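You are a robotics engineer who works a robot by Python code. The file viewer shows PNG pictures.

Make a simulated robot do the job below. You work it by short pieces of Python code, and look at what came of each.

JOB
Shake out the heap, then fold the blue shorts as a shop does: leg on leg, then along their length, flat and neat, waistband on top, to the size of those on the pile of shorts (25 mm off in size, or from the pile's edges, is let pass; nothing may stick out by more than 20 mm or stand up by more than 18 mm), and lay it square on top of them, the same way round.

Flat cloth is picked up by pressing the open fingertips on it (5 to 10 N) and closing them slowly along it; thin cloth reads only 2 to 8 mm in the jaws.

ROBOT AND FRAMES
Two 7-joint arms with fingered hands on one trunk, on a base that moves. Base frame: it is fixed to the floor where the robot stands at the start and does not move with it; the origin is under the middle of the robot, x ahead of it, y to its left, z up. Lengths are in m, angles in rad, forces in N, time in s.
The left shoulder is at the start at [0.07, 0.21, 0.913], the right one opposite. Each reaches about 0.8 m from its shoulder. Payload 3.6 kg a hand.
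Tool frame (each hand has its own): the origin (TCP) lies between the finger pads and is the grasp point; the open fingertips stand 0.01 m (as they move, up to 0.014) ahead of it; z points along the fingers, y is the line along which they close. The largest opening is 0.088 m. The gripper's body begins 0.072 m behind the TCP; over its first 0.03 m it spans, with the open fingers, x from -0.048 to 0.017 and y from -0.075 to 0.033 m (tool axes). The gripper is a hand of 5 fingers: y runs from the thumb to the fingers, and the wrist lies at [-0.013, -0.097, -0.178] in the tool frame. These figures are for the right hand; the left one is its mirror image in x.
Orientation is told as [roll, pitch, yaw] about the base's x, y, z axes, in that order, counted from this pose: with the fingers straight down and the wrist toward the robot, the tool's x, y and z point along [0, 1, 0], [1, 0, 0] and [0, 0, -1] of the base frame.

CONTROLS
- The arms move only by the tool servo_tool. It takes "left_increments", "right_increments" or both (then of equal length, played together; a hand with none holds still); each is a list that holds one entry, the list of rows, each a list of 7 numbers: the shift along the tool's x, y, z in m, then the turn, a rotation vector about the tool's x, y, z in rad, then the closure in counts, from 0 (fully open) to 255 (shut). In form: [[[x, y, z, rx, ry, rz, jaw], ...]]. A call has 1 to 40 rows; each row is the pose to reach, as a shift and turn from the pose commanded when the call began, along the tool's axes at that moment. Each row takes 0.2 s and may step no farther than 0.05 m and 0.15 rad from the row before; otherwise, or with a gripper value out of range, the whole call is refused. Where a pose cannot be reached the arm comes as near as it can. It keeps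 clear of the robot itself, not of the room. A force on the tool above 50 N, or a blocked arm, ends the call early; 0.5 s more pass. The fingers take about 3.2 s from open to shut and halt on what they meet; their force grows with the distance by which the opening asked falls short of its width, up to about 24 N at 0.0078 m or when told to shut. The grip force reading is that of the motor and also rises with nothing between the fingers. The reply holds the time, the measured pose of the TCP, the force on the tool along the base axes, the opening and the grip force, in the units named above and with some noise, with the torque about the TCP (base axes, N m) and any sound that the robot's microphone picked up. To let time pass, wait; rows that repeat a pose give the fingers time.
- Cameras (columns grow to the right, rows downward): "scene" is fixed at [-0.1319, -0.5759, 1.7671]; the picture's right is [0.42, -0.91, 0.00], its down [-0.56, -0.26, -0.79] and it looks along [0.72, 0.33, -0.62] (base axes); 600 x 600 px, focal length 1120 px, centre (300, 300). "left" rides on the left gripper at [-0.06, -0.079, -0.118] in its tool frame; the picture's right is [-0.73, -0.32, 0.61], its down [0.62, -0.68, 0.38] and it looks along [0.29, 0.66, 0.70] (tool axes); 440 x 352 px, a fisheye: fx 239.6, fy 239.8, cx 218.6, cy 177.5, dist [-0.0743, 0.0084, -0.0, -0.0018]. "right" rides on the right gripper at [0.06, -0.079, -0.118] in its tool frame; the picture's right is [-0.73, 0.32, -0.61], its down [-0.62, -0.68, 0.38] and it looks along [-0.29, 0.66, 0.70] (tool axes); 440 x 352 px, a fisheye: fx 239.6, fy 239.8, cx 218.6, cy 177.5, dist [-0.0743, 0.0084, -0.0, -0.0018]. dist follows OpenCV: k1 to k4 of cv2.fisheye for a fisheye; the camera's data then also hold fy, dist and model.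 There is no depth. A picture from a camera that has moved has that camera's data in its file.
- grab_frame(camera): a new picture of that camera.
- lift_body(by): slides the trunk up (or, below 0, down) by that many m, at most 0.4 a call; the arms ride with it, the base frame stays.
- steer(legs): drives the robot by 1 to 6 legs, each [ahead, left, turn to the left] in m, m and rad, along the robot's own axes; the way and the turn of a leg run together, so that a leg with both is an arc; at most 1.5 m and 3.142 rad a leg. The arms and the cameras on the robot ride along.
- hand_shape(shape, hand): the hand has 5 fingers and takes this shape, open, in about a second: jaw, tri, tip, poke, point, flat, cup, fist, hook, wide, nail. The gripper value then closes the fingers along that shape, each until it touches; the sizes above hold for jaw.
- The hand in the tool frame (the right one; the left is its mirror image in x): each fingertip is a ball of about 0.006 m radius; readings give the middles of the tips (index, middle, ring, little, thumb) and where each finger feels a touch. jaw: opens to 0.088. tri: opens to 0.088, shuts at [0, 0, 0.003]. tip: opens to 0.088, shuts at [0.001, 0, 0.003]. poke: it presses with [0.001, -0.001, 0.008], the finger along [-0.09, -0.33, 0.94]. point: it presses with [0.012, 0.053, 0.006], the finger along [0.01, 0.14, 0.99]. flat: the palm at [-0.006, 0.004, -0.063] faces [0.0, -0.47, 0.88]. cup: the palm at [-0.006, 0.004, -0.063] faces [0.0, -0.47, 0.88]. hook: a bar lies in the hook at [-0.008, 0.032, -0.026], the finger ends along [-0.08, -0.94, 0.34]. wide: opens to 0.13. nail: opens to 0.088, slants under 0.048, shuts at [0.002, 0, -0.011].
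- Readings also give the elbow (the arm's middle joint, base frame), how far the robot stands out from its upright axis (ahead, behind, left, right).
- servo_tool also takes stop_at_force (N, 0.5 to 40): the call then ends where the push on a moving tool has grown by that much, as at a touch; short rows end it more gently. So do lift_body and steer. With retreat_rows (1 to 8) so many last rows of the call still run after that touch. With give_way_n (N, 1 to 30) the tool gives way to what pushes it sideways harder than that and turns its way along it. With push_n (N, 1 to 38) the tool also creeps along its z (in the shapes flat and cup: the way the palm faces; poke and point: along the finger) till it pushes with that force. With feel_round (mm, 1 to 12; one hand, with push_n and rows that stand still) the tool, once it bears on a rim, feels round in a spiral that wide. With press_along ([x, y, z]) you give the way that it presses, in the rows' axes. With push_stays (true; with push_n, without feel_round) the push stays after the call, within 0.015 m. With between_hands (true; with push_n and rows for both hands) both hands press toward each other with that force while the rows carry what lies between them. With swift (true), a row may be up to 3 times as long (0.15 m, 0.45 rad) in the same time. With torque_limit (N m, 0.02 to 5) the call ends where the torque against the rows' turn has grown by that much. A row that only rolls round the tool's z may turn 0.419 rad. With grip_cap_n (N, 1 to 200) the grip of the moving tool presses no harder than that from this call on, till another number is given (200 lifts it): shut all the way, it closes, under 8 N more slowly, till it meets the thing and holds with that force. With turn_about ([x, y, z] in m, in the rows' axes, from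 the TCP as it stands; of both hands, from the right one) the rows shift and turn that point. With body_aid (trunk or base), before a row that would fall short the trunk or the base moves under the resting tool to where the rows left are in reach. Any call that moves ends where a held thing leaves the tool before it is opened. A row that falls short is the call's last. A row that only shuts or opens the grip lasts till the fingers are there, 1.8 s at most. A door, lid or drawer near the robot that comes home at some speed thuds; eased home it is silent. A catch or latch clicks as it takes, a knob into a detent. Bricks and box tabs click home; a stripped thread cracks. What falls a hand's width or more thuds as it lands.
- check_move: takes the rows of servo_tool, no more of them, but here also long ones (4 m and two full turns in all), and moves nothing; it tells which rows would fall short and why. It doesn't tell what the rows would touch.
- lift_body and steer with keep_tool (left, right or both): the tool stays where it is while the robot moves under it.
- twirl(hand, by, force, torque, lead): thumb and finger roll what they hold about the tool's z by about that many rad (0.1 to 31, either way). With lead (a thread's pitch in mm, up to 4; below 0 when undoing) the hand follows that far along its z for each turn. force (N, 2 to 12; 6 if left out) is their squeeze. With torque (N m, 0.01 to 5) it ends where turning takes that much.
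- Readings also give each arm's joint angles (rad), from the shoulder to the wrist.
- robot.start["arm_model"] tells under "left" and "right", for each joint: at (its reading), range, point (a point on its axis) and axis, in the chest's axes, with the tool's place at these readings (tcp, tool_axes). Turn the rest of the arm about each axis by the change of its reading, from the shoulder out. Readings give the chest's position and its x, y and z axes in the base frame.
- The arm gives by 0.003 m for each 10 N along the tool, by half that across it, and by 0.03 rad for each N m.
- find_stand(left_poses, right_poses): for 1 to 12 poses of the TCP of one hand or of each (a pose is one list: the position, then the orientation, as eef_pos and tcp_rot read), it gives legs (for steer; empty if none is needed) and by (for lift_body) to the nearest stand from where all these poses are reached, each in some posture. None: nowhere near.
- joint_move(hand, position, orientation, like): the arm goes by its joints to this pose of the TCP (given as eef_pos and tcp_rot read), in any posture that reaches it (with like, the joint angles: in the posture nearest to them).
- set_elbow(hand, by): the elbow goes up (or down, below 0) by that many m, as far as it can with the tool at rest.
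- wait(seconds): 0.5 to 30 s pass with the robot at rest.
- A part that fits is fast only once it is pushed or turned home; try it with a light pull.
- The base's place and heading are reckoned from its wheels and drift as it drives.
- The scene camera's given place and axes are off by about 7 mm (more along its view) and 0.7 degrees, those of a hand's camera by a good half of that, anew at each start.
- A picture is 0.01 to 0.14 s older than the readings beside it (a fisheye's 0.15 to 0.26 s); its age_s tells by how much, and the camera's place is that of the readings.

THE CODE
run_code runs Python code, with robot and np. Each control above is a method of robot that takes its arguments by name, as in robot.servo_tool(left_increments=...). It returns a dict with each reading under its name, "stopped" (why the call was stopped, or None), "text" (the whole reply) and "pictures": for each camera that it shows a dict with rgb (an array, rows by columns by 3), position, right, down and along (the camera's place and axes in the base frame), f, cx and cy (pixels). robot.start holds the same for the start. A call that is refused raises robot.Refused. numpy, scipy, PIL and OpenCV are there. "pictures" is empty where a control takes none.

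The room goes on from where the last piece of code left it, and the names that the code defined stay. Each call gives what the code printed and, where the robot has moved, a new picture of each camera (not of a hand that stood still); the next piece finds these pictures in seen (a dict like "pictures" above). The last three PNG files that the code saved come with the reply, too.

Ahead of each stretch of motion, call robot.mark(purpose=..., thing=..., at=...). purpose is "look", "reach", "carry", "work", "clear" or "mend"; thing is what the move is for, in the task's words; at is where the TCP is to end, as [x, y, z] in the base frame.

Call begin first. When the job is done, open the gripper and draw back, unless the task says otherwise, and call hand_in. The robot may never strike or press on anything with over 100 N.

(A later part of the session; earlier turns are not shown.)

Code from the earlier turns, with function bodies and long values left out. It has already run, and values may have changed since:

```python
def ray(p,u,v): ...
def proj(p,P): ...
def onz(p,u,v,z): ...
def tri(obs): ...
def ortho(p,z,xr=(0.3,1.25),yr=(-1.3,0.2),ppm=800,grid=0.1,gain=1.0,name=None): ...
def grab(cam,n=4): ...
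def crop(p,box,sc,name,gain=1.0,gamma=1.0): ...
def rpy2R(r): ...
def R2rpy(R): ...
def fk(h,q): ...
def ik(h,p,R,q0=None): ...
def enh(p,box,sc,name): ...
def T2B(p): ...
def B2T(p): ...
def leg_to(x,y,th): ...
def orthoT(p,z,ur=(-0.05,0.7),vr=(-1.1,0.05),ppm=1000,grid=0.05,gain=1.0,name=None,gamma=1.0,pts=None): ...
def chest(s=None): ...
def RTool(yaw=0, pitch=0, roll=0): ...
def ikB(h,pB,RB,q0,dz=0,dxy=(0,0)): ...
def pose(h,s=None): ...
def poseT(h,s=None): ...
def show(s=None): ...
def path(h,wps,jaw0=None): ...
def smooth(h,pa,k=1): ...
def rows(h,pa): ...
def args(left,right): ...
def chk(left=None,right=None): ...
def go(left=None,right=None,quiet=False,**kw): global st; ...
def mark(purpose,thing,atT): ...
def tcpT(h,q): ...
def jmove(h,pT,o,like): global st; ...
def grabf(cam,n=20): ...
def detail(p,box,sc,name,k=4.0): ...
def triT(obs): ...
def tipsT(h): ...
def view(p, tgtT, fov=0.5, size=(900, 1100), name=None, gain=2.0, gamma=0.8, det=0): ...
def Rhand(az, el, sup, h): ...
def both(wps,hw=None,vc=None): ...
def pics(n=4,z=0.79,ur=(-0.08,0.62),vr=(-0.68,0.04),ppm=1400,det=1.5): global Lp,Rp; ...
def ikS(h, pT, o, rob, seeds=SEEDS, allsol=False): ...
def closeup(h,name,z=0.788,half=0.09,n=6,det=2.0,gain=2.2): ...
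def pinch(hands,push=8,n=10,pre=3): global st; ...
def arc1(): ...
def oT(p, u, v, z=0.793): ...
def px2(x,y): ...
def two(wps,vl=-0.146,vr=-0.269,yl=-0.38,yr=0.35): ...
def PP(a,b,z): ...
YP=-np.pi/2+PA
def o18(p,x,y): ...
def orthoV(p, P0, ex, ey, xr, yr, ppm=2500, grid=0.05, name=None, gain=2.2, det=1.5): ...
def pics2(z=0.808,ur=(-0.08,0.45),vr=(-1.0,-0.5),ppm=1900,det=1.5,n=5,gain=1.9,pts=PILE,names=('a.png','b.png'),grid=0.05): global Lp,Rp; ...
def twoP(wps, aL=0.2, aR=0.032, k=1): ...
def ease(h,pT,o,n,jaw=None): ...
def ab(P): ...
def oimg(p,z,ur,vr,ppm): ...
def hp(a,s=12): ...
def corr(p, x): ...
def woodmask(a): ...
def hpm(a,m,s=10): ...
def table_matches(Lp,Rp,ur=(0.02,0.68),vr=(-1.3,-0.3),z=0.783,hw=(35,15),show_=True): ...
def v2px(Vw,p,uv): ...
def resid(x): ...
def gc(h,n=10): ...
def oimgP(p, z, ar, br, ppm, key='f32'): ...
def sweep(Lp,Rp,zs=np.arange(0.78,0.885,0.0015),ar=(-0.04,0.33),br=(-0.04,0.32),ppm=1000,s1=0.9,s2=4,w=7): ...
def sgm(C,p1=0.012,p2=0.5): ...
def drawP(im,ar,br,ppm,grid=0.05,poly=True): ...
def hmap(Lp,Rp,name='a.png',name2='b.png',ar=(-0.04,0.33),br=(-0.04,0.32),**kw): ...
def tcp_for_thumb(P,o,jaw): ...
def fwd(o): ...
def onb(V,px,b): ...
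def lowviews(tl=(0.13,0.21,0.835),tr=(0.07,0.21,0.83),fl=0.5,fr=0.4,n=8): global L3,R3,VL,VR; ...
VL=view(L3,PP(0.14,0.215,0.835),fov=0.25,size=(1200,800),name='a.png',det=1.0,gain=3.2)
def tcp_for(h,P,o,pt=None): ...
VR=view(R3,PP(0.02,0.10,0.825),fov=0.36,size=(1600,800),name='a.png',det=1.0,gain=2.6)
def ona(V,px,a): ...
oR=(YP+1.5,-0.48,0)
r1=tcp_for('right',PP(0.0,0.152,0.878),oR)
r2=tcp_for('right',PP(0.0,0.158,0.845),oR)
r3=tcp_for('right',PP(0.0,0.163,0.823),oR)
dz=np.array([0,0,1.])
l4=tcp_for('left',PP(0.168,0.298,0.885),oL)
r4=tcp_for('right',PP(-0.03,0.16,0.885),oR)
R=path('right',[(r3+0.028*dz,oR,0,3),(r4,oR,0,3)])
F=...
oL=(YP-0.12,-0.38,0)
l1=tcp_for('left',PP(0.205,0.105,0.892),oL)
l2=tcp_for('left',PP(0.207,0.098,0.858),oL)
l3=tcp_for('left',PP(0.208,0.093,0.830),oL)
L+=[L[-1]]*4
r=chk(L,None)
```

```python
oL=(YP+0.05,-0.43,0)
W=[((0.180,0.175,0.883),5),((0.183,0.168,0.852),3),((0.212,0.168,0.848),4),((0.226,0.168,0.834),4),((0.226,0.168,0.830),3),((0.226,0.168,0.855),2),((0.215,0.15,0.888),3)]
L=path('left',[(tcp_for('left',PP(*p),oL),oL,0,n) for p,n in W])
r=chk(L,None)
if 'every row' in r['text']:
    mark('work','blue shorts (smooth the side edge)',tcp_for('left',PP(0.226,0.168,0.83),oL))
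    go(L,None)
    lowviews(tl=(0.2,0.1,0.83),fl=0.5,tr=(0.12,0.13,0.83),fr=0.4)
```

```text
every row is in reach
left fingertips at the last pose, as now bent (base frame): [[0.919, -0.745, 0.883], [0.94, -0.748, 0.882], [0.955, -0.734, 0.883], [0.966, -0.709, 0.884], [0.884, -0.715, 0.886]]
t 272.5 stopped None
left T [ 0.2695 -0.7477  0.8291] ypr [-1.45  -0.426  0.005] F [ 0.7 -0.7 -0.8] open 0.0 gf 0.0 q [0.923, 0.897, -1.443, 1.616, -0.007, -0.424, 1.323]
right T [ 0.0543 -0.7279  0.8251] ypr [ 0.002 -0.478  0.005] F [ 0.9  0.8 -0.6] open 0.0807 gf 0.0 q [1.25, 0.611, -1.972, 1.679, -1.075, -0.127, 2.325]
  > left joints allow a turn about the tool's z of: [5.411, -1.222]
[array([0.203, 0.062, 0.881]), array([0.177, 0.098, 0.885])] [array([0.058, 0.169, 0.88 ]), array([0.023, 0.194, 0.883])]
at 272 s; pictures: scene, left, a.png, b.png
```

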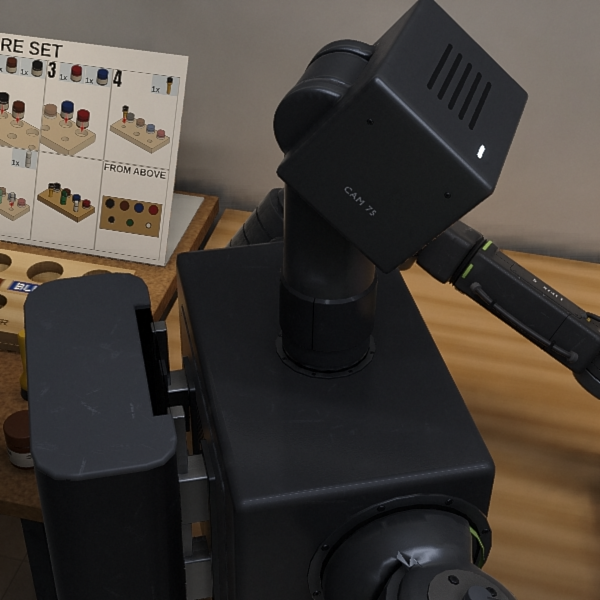

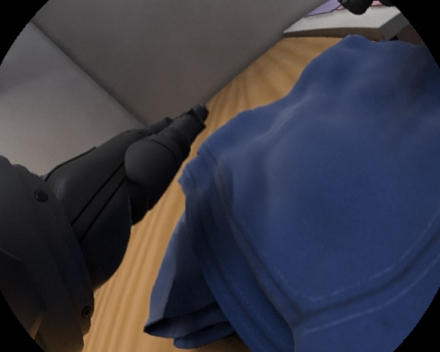

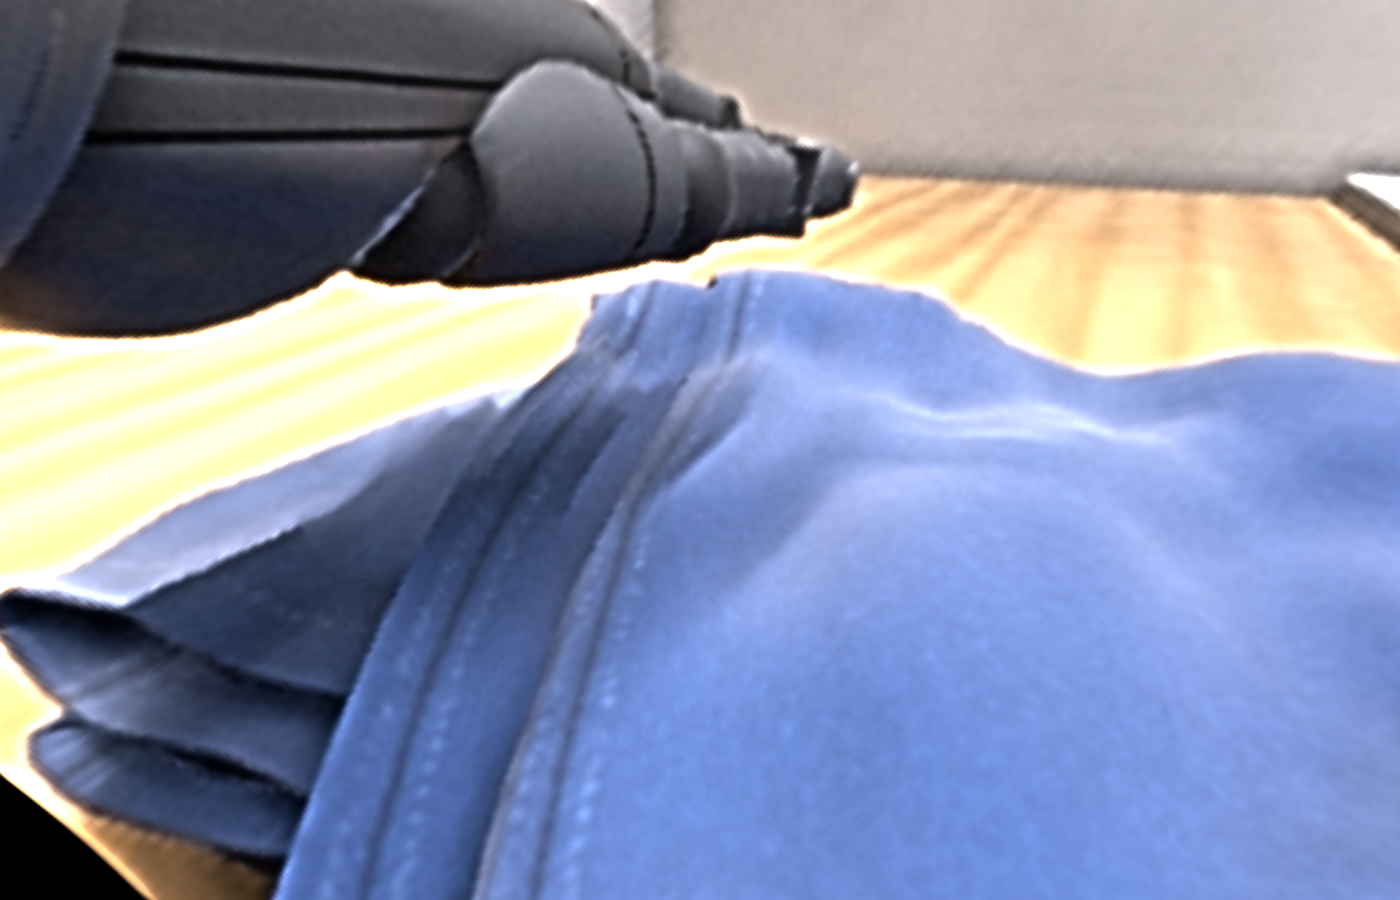

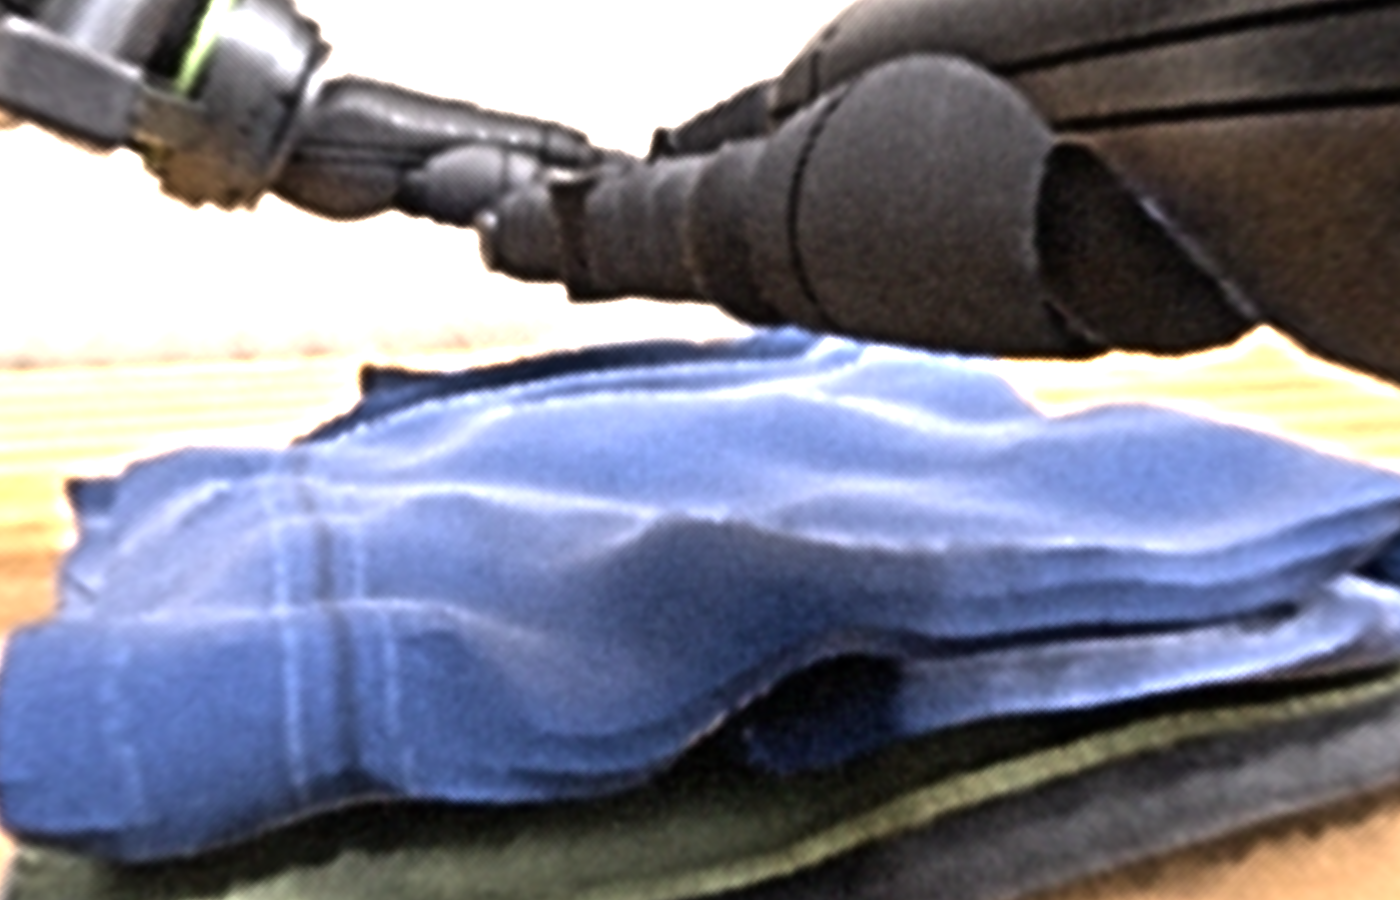

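```python
oL=(YP+0.0,-0.42,0)
W=[((0.212,0.105,0.876),3),((0.214,0.100,0.852),3),((0.216,0.095,0.832),4),((0.216,0.094,0.824),3),((0.216,0.094,0.824),7)]
L=path('left',[(tcp_for('left',PP(*p),oL),oL,0,n) for p,n in W])
r=chk(L,None)
if 'every row' in r['text']:
    mark('work','blue shorts (smooth the fold)',tcp_for('left',PP(0.216,0.094,0.824),oL))
    go(L,None)
    print([ab(t) for t in tipsT('left')])
```

```text
every row is in reach
left fingertips at the last pose, as now bent (base frame): [[0.931, -0.799, 0.819], [0.952, -0.803, 0.817], [0.967, -0.79, 0.819], [0.98, -0.766, 0.82], [0.898, -0.768, 0.822]]
t 277.0 stopped None
left T [ 0.2734 -0.8027  0.7678] ypr [-1.494 -0.431 -0.005] F [-0.5 -0.2  4.9] open 0.0807 gf 0.1 q [0.874, 0.627, -1.391, 1.145, -0.08, -0.168, 1.306]
right T [ 0.0538 -0.7277  0.8254] ypr [ 0.002 -0.478  0.005] F [ 0.5  1.  -0.6] open 0.0807 gf 0.0 q [1.248, 0.611, -1.97, 1.677, -1.075, -0.126, 2.325]
  > left joints allow a turn about the tool's z of: [1.047, -2.269]
[array([0.202, 0.008, 0.821]), array([ 0.218, -0.002,  0.82 ]), array([0.236, 0.007, 0.821]), array([0.256, 0.026, 0.82 ]), array([0.179, 0.045, 0.824])]
at 277 s; pictures: scene, left
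```

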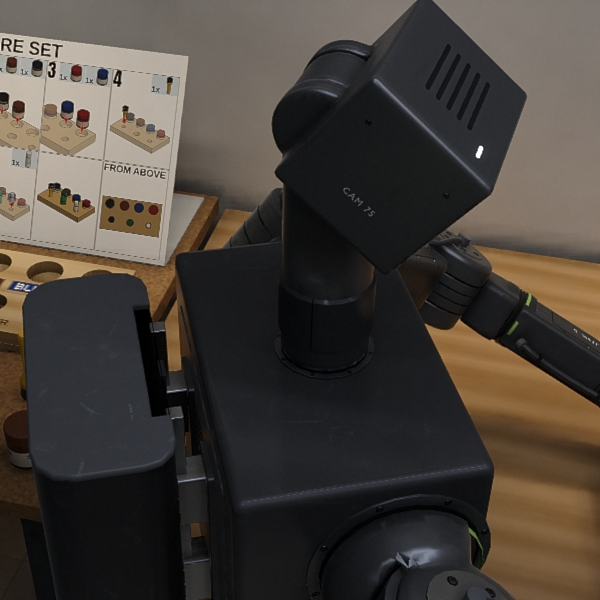

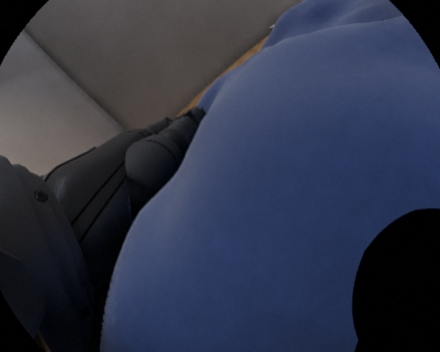

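```python
pl=poseT('left')[0]; pr=poseT('right')[0]
L=smooth('left',path('left',[(pl+[0,0,0.02],None,0,2),(pl+[0,0,0.07],None,0,3),(PP(0.235,0.15,0.91),(YP-0.03,-0.18,0),0,4),(PP(0.25,0.21,0.945),(YP-0.05,0.0,0),0,5)]),1)
R=smooth('right',path('right',[(pr+[0,0,0.03],(YP+1.3,-0.4,0),0,3),(PP(-0.005,0.18,0.91),(YP+0.8,-0.2,0),0,5),(PP(0.01,0.21,0.945),(YP+0.3,0.0,0),0,6)]),1)
r=chk(L,R)
if 'every row' in r['text']:
    mark('clear','blue shorts',PP(0.25,0.21,0.945))
    go(L,R)
    L2,R2=gc('left',40),gc('right',40)
    H,conf,A_,B_=hmap(L2,R2,zs=np.arange(0.78,0.865,0.0012))
```

```text
every row is in reach
left fingertips at the last pose, as now bent (base frame): [[0.933, -0.671, 0.964], [0.954, -0.675, 0.96], [0.97, -0.665, 0.965], [0.985, -0.643, 0.974], [0.908, -0.645, 0.984]]
right fingertips at the last pose, as now bent (base frame): [[0.747, -0.714, 0.965], [0.736, -0.732, 0.961], [0.717, -0.736, 0.965], [0.691, -0.731, 0.976], [0.75, -0.674, 0.984]]
t 283.4 stopped None
left T [ 0.3037 -0.6625  0.9438] ypr [-1.546  0.005  0.   ] F [ 0.2 -1.1  0.6] open 0.0807 gf 0.1 q [1.845, 1.096, -2.135, 1.836, 1.337, -0.625, 0.436]
right T [ 0.0661 -0.679   0.9453] ypr [-1.194  0.    -0.005] F [-0.9  0.5  0.4] open 0.0807 gf 0.1 q [1.859, 0.098, -2.054, 1.946, 1.047, -1.307, 2.082]
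  > left joints allow a turn about the tool's z of: [1.571, -2.094]
  > right joints allow a turn about the tool's z of: [1.047, -1.222]
at 283 s; pictures: scene, right, left, a.png, b.png
```

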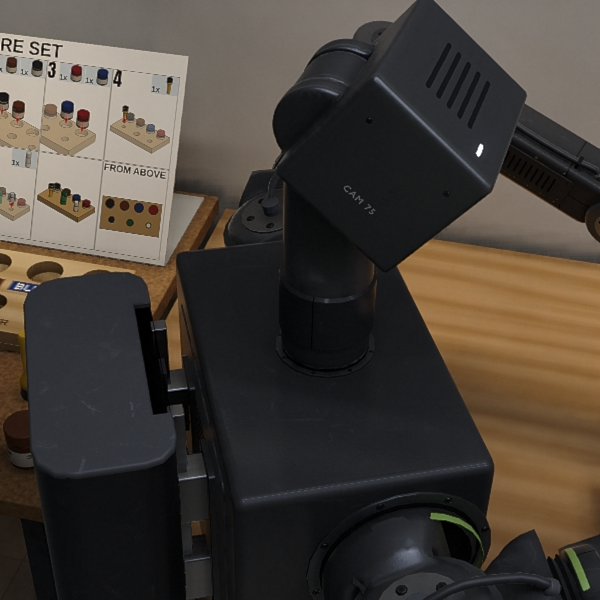

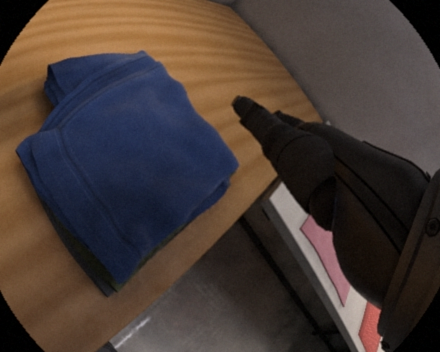

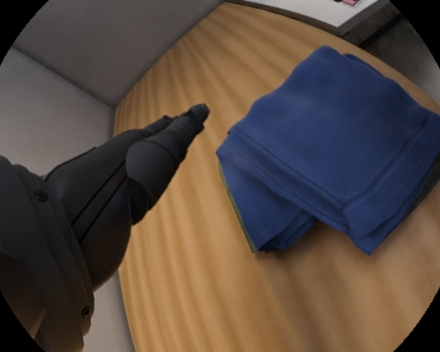

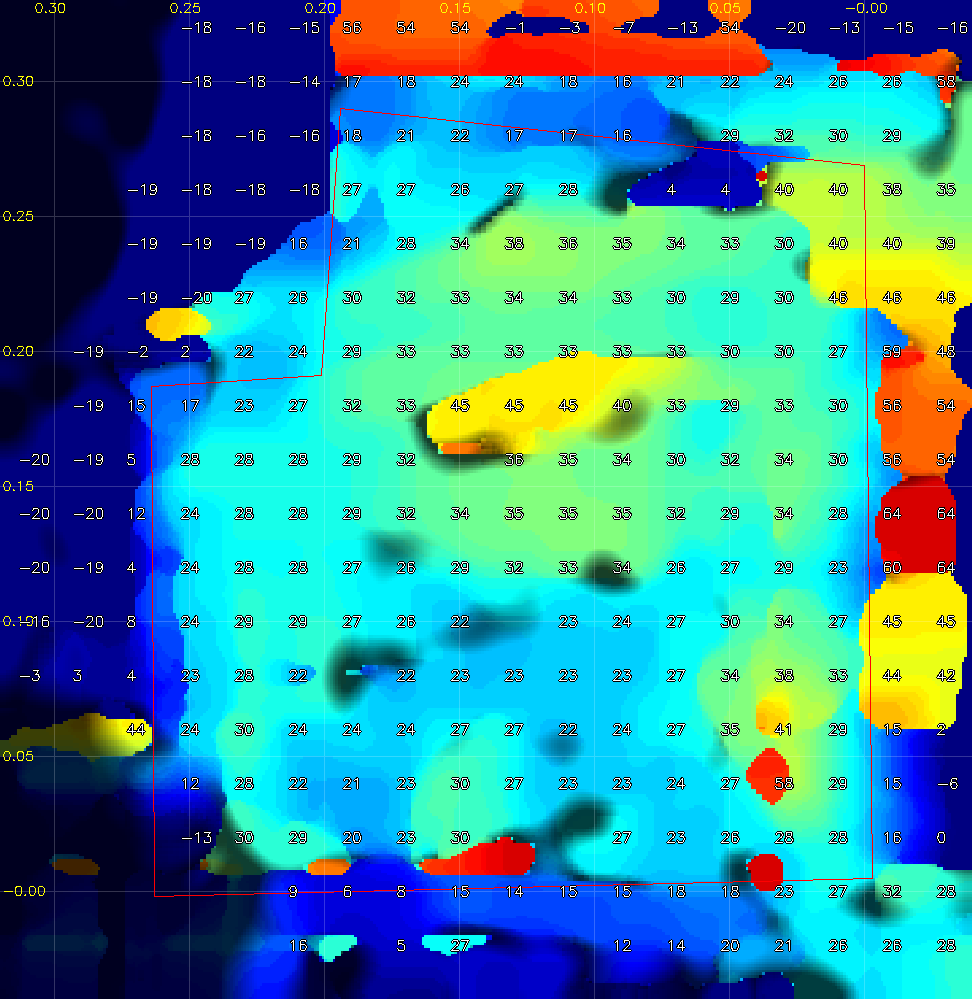

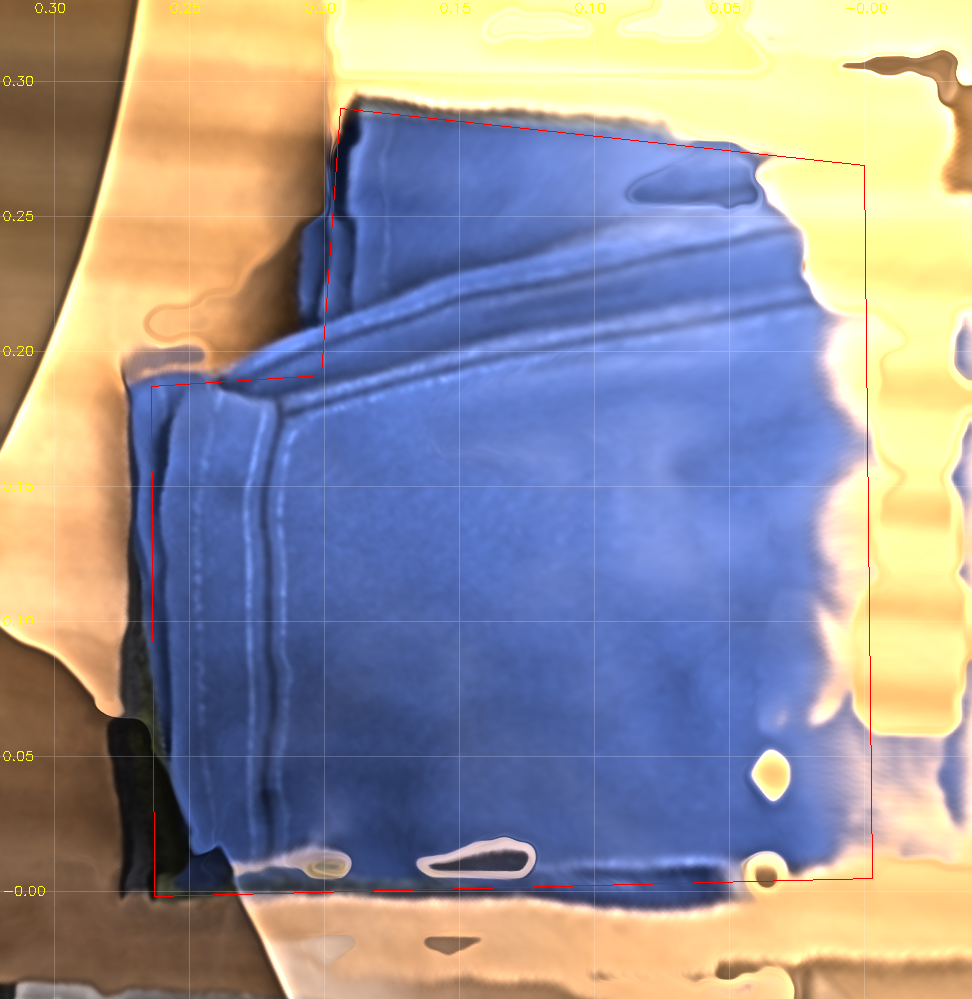

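```python
VL=view(L2,PP(0.14,0.15,0.82),fov=0.62,size=(1300,1050),name='a.png',det=1.3,gain=2.0)
VR=view(R2,PP(0.13,0.16,0.82),fov=0.66,size=(1300,1150),name='b.png',det=1.3,gain=2.4)
```

```text
at 283 s; pictures: a.png, b.png
```

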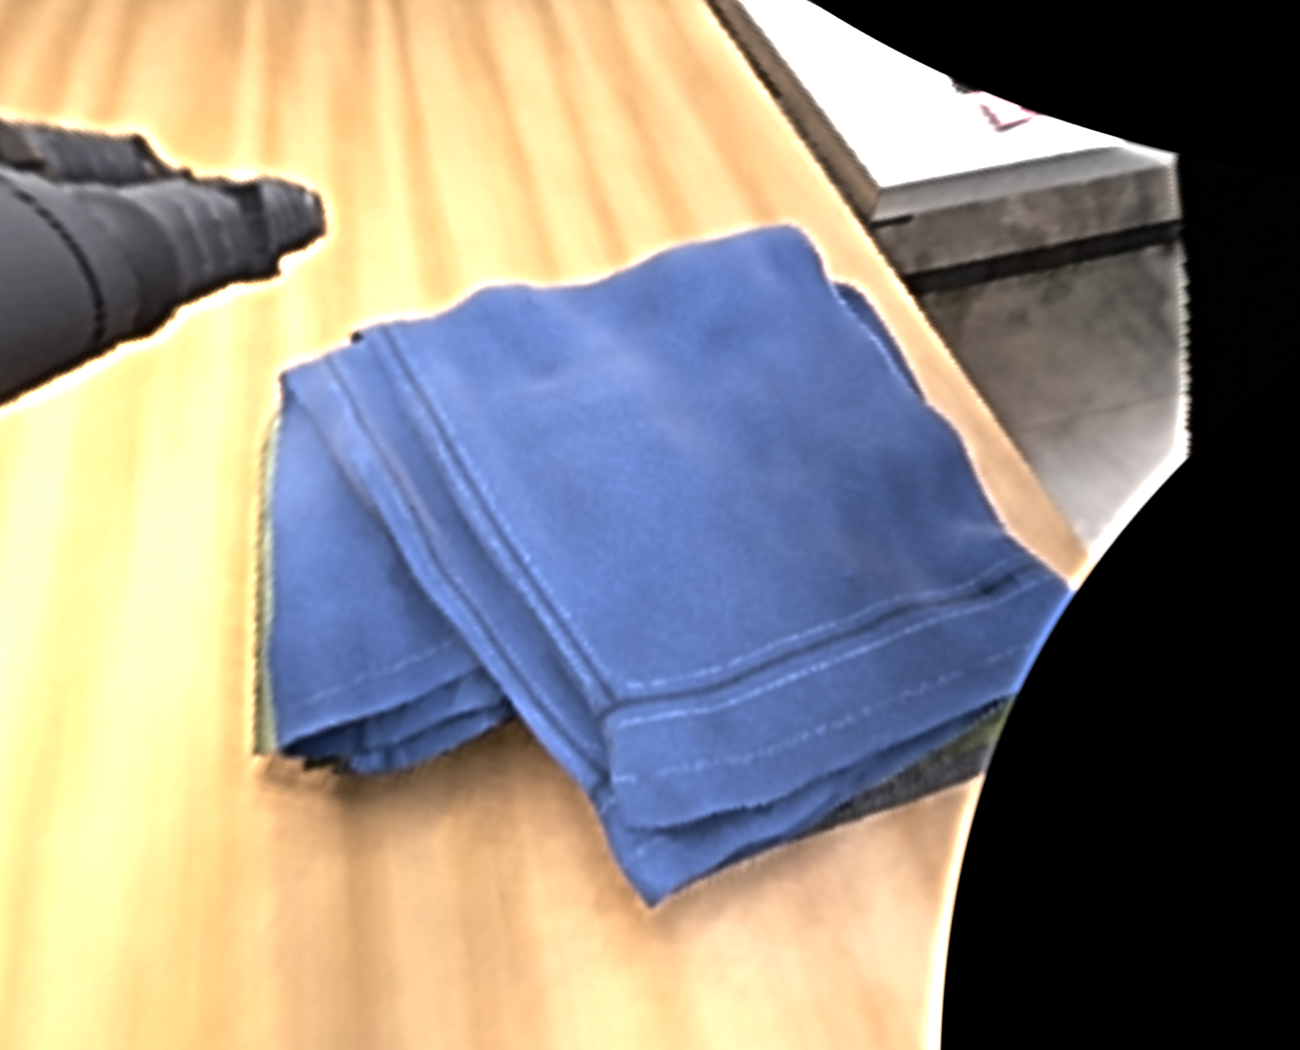

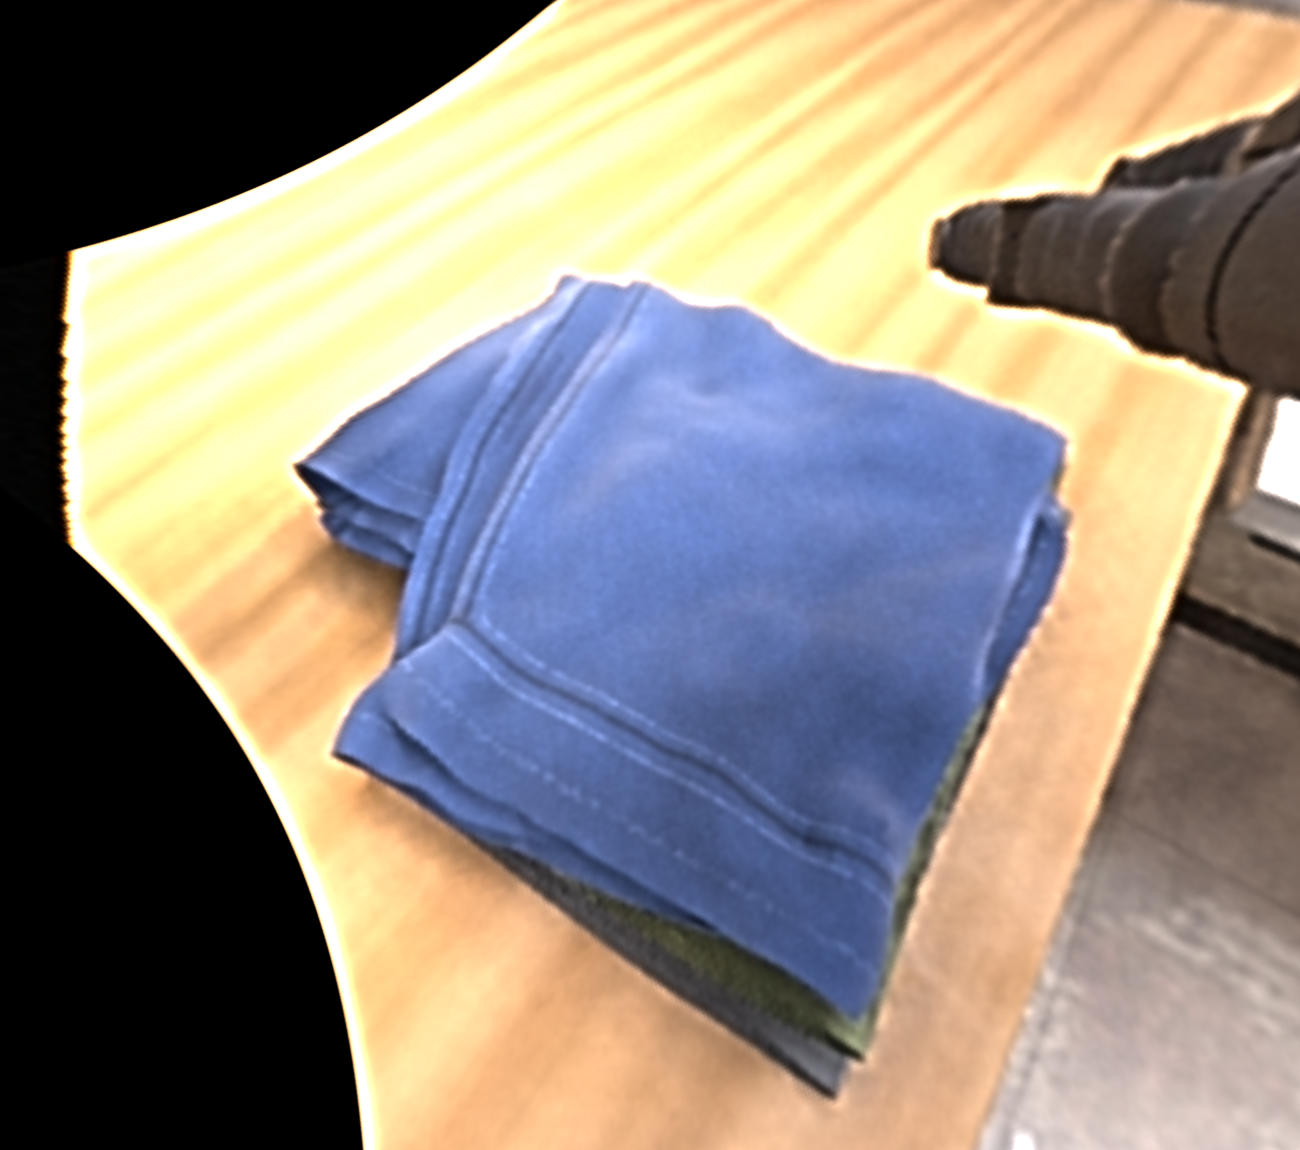

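```python
F={'top junction':((615,703),(458,622)),'top band corner':((628,826),(383,703)),'low band corner':((652,906),(335,753)),'hem outer':((280,752),(298,466)),
'fold far inner':((282,378),(563,278)),'inner seam at fold':((328,359),(588,281)),'outer seam at fold':((381,326),(643,284)),'outer corner':((355,336),(628,283)),'fold near':((800,230),(1066,440)),'fold hump':((495,287),(742,309)),'leg near':((850,286),(1070,515)),'lower hem':((352,770),(325,528))}
for k,(a,b) in F.items():
    P,e=triT([(VL,*a),(VR,*b)]); print(k,ab(P),np.round(e,4))
# seam lines: intersect by epipolar matching
def curve3d(A,B,n=8):
    A=np.array(A,float);B=np.array(B,float)
    dens=lambda C:np.concatenate([np.linspace(C[i],C[i+1],40,endpoint=False) for i in range(len(C)-1)]+[C[-1:]])
    Bd=dens(B); out=[]
    for a in A:
        o1,d1=ray(VL,*a); es=[]
        for b in Bd:
            o2,d2=ray(VR,*b); nn=np.cross(d1,d2); es.append(abs((o1-o2)@nn)/np.linalg.norm(nn))
        P,e=triT([(VL,*a),(VR,*Bd[int(np.argmin(es))])]); out.append(ab(P))
    return np.array(out)
print('top seam\n',curve3d([(381,326),(410,385),(447,452),(490,520),(535,585),(580,652),(615,703)],[(643,284),(625,325),(585,365),(545,420),(515,480),(485,550),(458,622)]))
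print('lower seam\n',curve3d([(328,359),(358,418),(410,495),(445,572),(495,638),(550,712),(590,762)],[(588,281),(555,330),(520,375),(485,430),(455,495),(435,560),(412,645)]))
def onzab(V,px,z): return ab(B2T(onz(V,*px,z)))
for k,V,px,z in (('green hem corner',VL,(256,752),0.803),('green far edge',VL,(268,430),0.803),('green near band corner',VR,(865,1058),0.803),('black near',VR,(833,1100),0.785),('blue band crease corner',VR,(858,1018),0.828),('blue near side',VR,(893,880),0.822),('blue near side2',VR,(975,710),0.825),('leg near edge',VR,(1050,600),0.818),('leg near edge2',VR,(1000,690),0.818),('green near edge',VR,(940,835),0.803),('band mid',VR,(715,930),0.822)):
    print(k,onzab(V,px,z))
```

```text
top junction [0.177 0.217 0.827] [0.0009 0.0009]
top band corner [0.185 0.252 0.815] [0.0009 0.0009]
low band corner [0.185 0.276 0.816] [0. 0.]
hem outer [0.283 0.193 0.827] [0.0004 0.0004]
fold far inner [0.269 0.02  0.821] [0.0002 0.0002]
inner seam at fold [0.245 0.03  0.833] [0.0001 0.0001]
outer seam at fold [0.22  0.017 0.833] [0.0002 0.0002]
outer corner [0.233 0.011 0.825] [0.0003 0.0003]
fold near [0.011 0.017 0.831] [0.0008 0.0008]
fold hump [0.166 0.014 0.837] [0.0002 0.0002]
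leg near [-0.002  0.051  0.821] [0.0029 0.0029]
lower hem [0.268 0.202 0.806] [0.0015 0.0015]
top seam
 [[0.22  0.017 0.833]
 [0.215 0.051 0.827]
 [0.207 0.1   0.836]
 [0.198 0.138 0.838]
 [0.19  0.169 0.837]
 [0.182 0.197 0.832]
 [0.176 0.216 0.828]]
lower seam
 [[0.245 0.03  0.833]
 [0.238 0.067 0.833]
 [0.223 0.12  0.841]
 [0.219 0.152 0.835]
 [0.208 0.182 0.833]
 [0.198 0.21  0.825]
 [0.19  0.229 0.82 ]]
green hem corner [0.3   0.181 0.803]
green far edge [0.283 0.032 0.803]
green near band corner [-0.004  0.262  0.803]
black near [-0.004  0.275  0.785]
blue band crease corner [0.006 0.259 0.828]
blue near side [0.009 0.219 0.822]
blue near side2 [0.005 0.153 0.825]
leg near edge [-0.007  0.089  0.818]
leg near edge2 [-0.001  0.137  0.818]
green near edge [-0.002  0.19   0.803]
band mid [0.049 0.258 0.822]
at 283 s; pictures: none, as the robot has not moved
```

```python
MID={'right':np.array([-0.0089,0.0873,-0.0134]),'left':np.array([0.0089,0.0873,-0.0134])}
oL=(YP+0.12,-0.43,0); oR=(YP+0.5,-0.36,0)
def tipP(h,a,b,z,o): return tcp_for(h,PP(a,b,z),o,MID[h])
L=smooth('left',path('left',[(tipP('left',0.222,0.095,0.885,oL),oL,0,8),(tipP('left',0.224,0.093,0.845,oL),oL,0,3),(tipP('left',0.226,0.092,0.819,oL),oL,0,4)]),1)
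R=smooth('right',path('right',[(tipP('right',0.072,0.022,0.885,oR),oR,0,8),(tipP('right',0.072,0.018,0.845,oR),oR,0,3),(tipP('right',0.072,0.014,0.819,oR),oR,0,4)]),1)
r=chk(L,R)
```

```text
every row is in reach
left fingertips at the last pose, as now bent (base frame): [[0.913, -0.708, 0.823], [0.934, -0.709, 0.822], [0.948, -0.696, 0.824], [0.957, -0.669, 0.824], [0.877, -0.683, 0.826]]
right fingertips at the last pose, as now bent (base frame): [[0.813, -0.807, 0.822], [0.806, -0.827, 0.821], [0.787, -0.834, 0.823], [0.759, -0.832, 0.826], [0.804, -0.763, 0.829]]
at 283 s; pictures: scene
```

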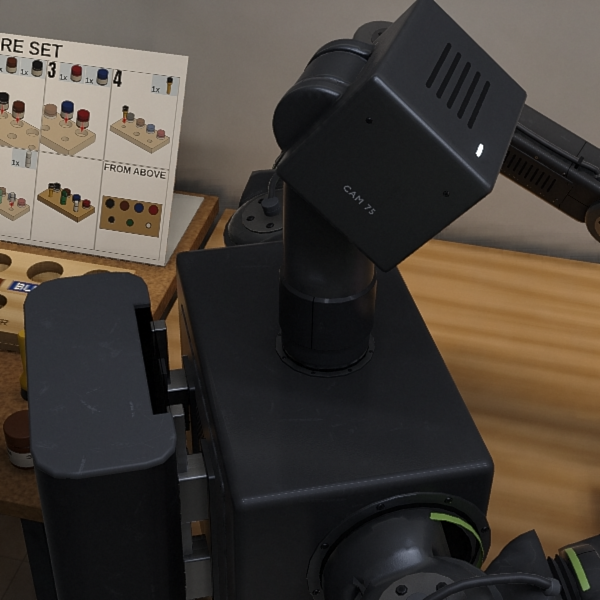

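```python
oL=(YP+0.12,-0.40,0)
L=smooth('left',path('left',[(tipP('left',0.222,0.095,0.885,oL),oL,0,8),(tipP('left',0.224,0.093,0.845,oL),oL,0,3),(tipP('left',0.226,0.092,0.817,oL),oL,0,4)]),1)
R=smooth('right',path('right',[(tipP('right',0.072,0.022,0.885,oR),oR,0,8),(tipP('right',0.072,0.018,0.845,oR),oR,0,3),(tipP('right',0.072,0.014,0.817,oR),oR,0,4)]),1)
r=chk(L,R)
if 'every row' in r['text']:
    mark('work','blue shorts (press the fold and side edge flat)',tipP('right',0.072,0.014,0.817,oR))
    go(L,R)
    go(path('left',[(None,None,0,9)]),path('right',[(None,None,0,9)]),push_n=15)
    print([ab(t) for t in tipsT('left')],[ab(t) for t in tipsT('right')])
```

```text
every row is in reach
left fingertips at the last pose, as now bent (base frame): [[0.913, -0.708, 0.821], [0.934, -0.71, 0.82], [0.948, -0.696, 0.822], [0.958, -0.669, 0.823], [0.877, -0.683, 0.825]]
right fingertips at the last pose, as now bent (base frame): [[0.813, -0.807, 0.82], [0.806, -0.827, 0.819], [0.787, -0.834, 0.821], [0.759, -0.832, 0.824], [0.804, -0.763, 0.827]]
t 287.2 stopped None
left T [ 0.2653 -0.7095  0.7717] ypr [-1.38  -0.4    0.002] F [ 0.5 -0.6  1.3] open 0.0807 gf 0.1 q [0.888, 0.897, -1.595, 1.604, -0.344, -0.501, 1.714]
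right T [ 0.1059 -0.8014  0.7737] ypr [-0.998 -0.363  0.   ] F [0.  0.7 2.2] open 0.0807 gf 0.0 q [1.196, 0.162, -2.023, 1.353, 0.065, -1.038, 1.932]
  > left joints allow a turn about the tool's z of: [5.411, -1.222]
  > right joints allow a turn about the tool's z of: [1.571, -2.269]
t 289.6 stopped None
left T [ 0.2645 -0.7078  0.758 ] ypr [-1.379 -0.41   0.   ] F [ 0.7 -1.7  8.6] open 0.0807 gf 0.1 q [0.829, 0.873, -1.552, 1.553, -0.419, -0.48, 1.756]
right T [ 0.1051 -0.7988  0.7617] ypr [-0.998 -0.375  0.002] F [ 1.1 -0.3 11.1] open 0.0807 gf 0.1 q [1.159, 0.15, -2.023, 1.311, 0.021, -1.026, 1.955]
  > left joints allow a turn about the tool's z of: [5.236, -1.222]
  > right joints allow a turn about the tool's z of: [1.396, -2.269]
[array([0.205, 0.101, 0.814]), array([0.226, 0.093, 0.809]), array([0.242, 0.103, 0.808]), array([0.258, 0.128, 0.811]), array([0.177, 0.135, 0.814])] [array([0.083, 0.034, 0.811]), array([0.071, 0.016, 0.809]), array([0.051, 0.015, 0.81 ]), array([0.024, 0.024, 0.813]), array([0.085, 0.079, 0.816])]
at 290 s; pictures: scene, right, left
```

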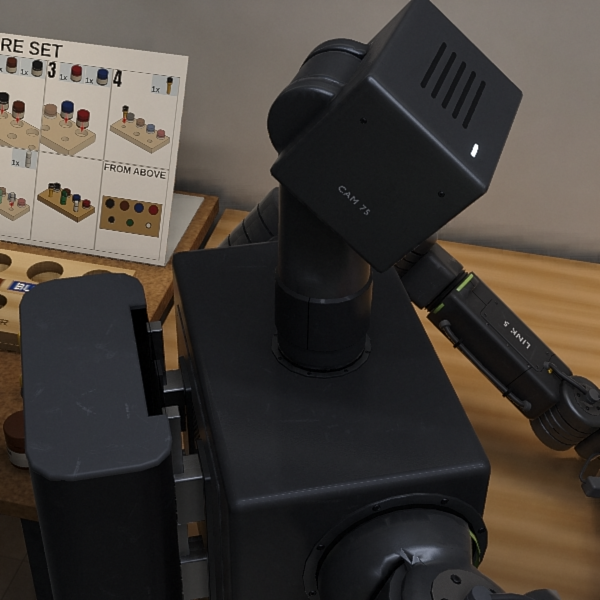

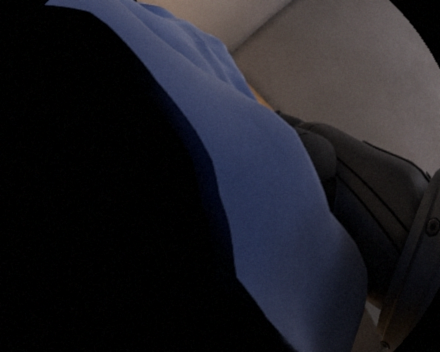

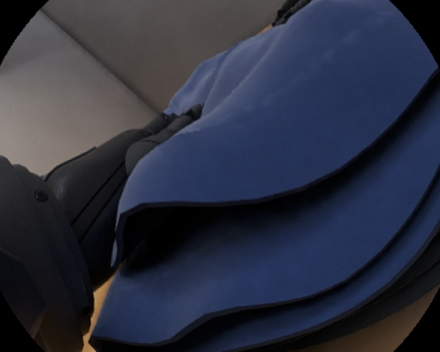

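```python
pl=poseT('left')[0]; pr=poseT('right')[0]
oL2=(YP-0.1,-0.45,0); oR2=(YP+1.25,-0.45,0)
L=smooth('left',path('left',[(pl+[0,0,0.025],None,0,3),(pl+[0,0,0.07],None,0,3),(tipP('left',0.19,0.21,0.895,oL2),oL2,0,7)]),1)
R=smooth('right',path('right',[(pr+[0,0,0.025],None,0,3),(pr+[0,0,0.07],None,0,3),(tipP('right',0.0,0.09,0.892,oR2),oR2,0,7)]),1)
r=chk(L,R)
if 'every row' in r['text']:
    mark('clear','blue shorts',tipP('right',0.0,0.09,0.892,oR2))
    go(L,R)
    lowviews(tl=(0.14,0.2,0.83),fl=0.45,tr=(0.06,0.14,0.83),fr=0.45,n=15)
```

```text
every row is in reach
left fingertips at the last pose, as now bent (base frame): [[0.849, -0.601, 0.895], [0.869, -0.607, 0.892], [0.885, -0.596, 0.894], [0.9, -0.572, 0.895], [0.819, -0.567, 0.897]]
right fingertips at the last pose, as now bent (base frame): [[0.71, -0.754, 0.891], [0.718, -0.774, 0.891], [0.709, -0.792, 0.893], [0.687, -0.809, 0.893], [0.673, -0.729, 0.895]]
t 294.3 stopped None
left T [ 0.2364 -0.5947  0.8416] ypr [-1.592 -0.435  0.003] F [ 0.4 -1.4 -1.3] open 0.0 gf 0.0 q [0.81, 1.33, -1.564, 2.087, -0.548, -0.382, 1.756]
right T [-0.0054 -0.7763  0.8376] ypr [-0.246 -0.436  0.009] F [ 1.7  1.5 -0.8] open 0.0 gf 0.0 q [1.299, 0.789, -1.997, 1.815, -0.489, -0.265, 1.831]
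  > left joints allow a turn about the tool's z of: [4.887, -1.222]
  > right joints allow a turn about the tool's z of: [2.094, -5.061]
[array([0.172, 0.219, 0.891]), array([0.152, 0.258, 0.898])] [array([-0.003,  0.107,  0.889]), array([-0.031,  0.142,  0.895])]
at 294 s; pictures: scene, right, left, a.png, b.png
```

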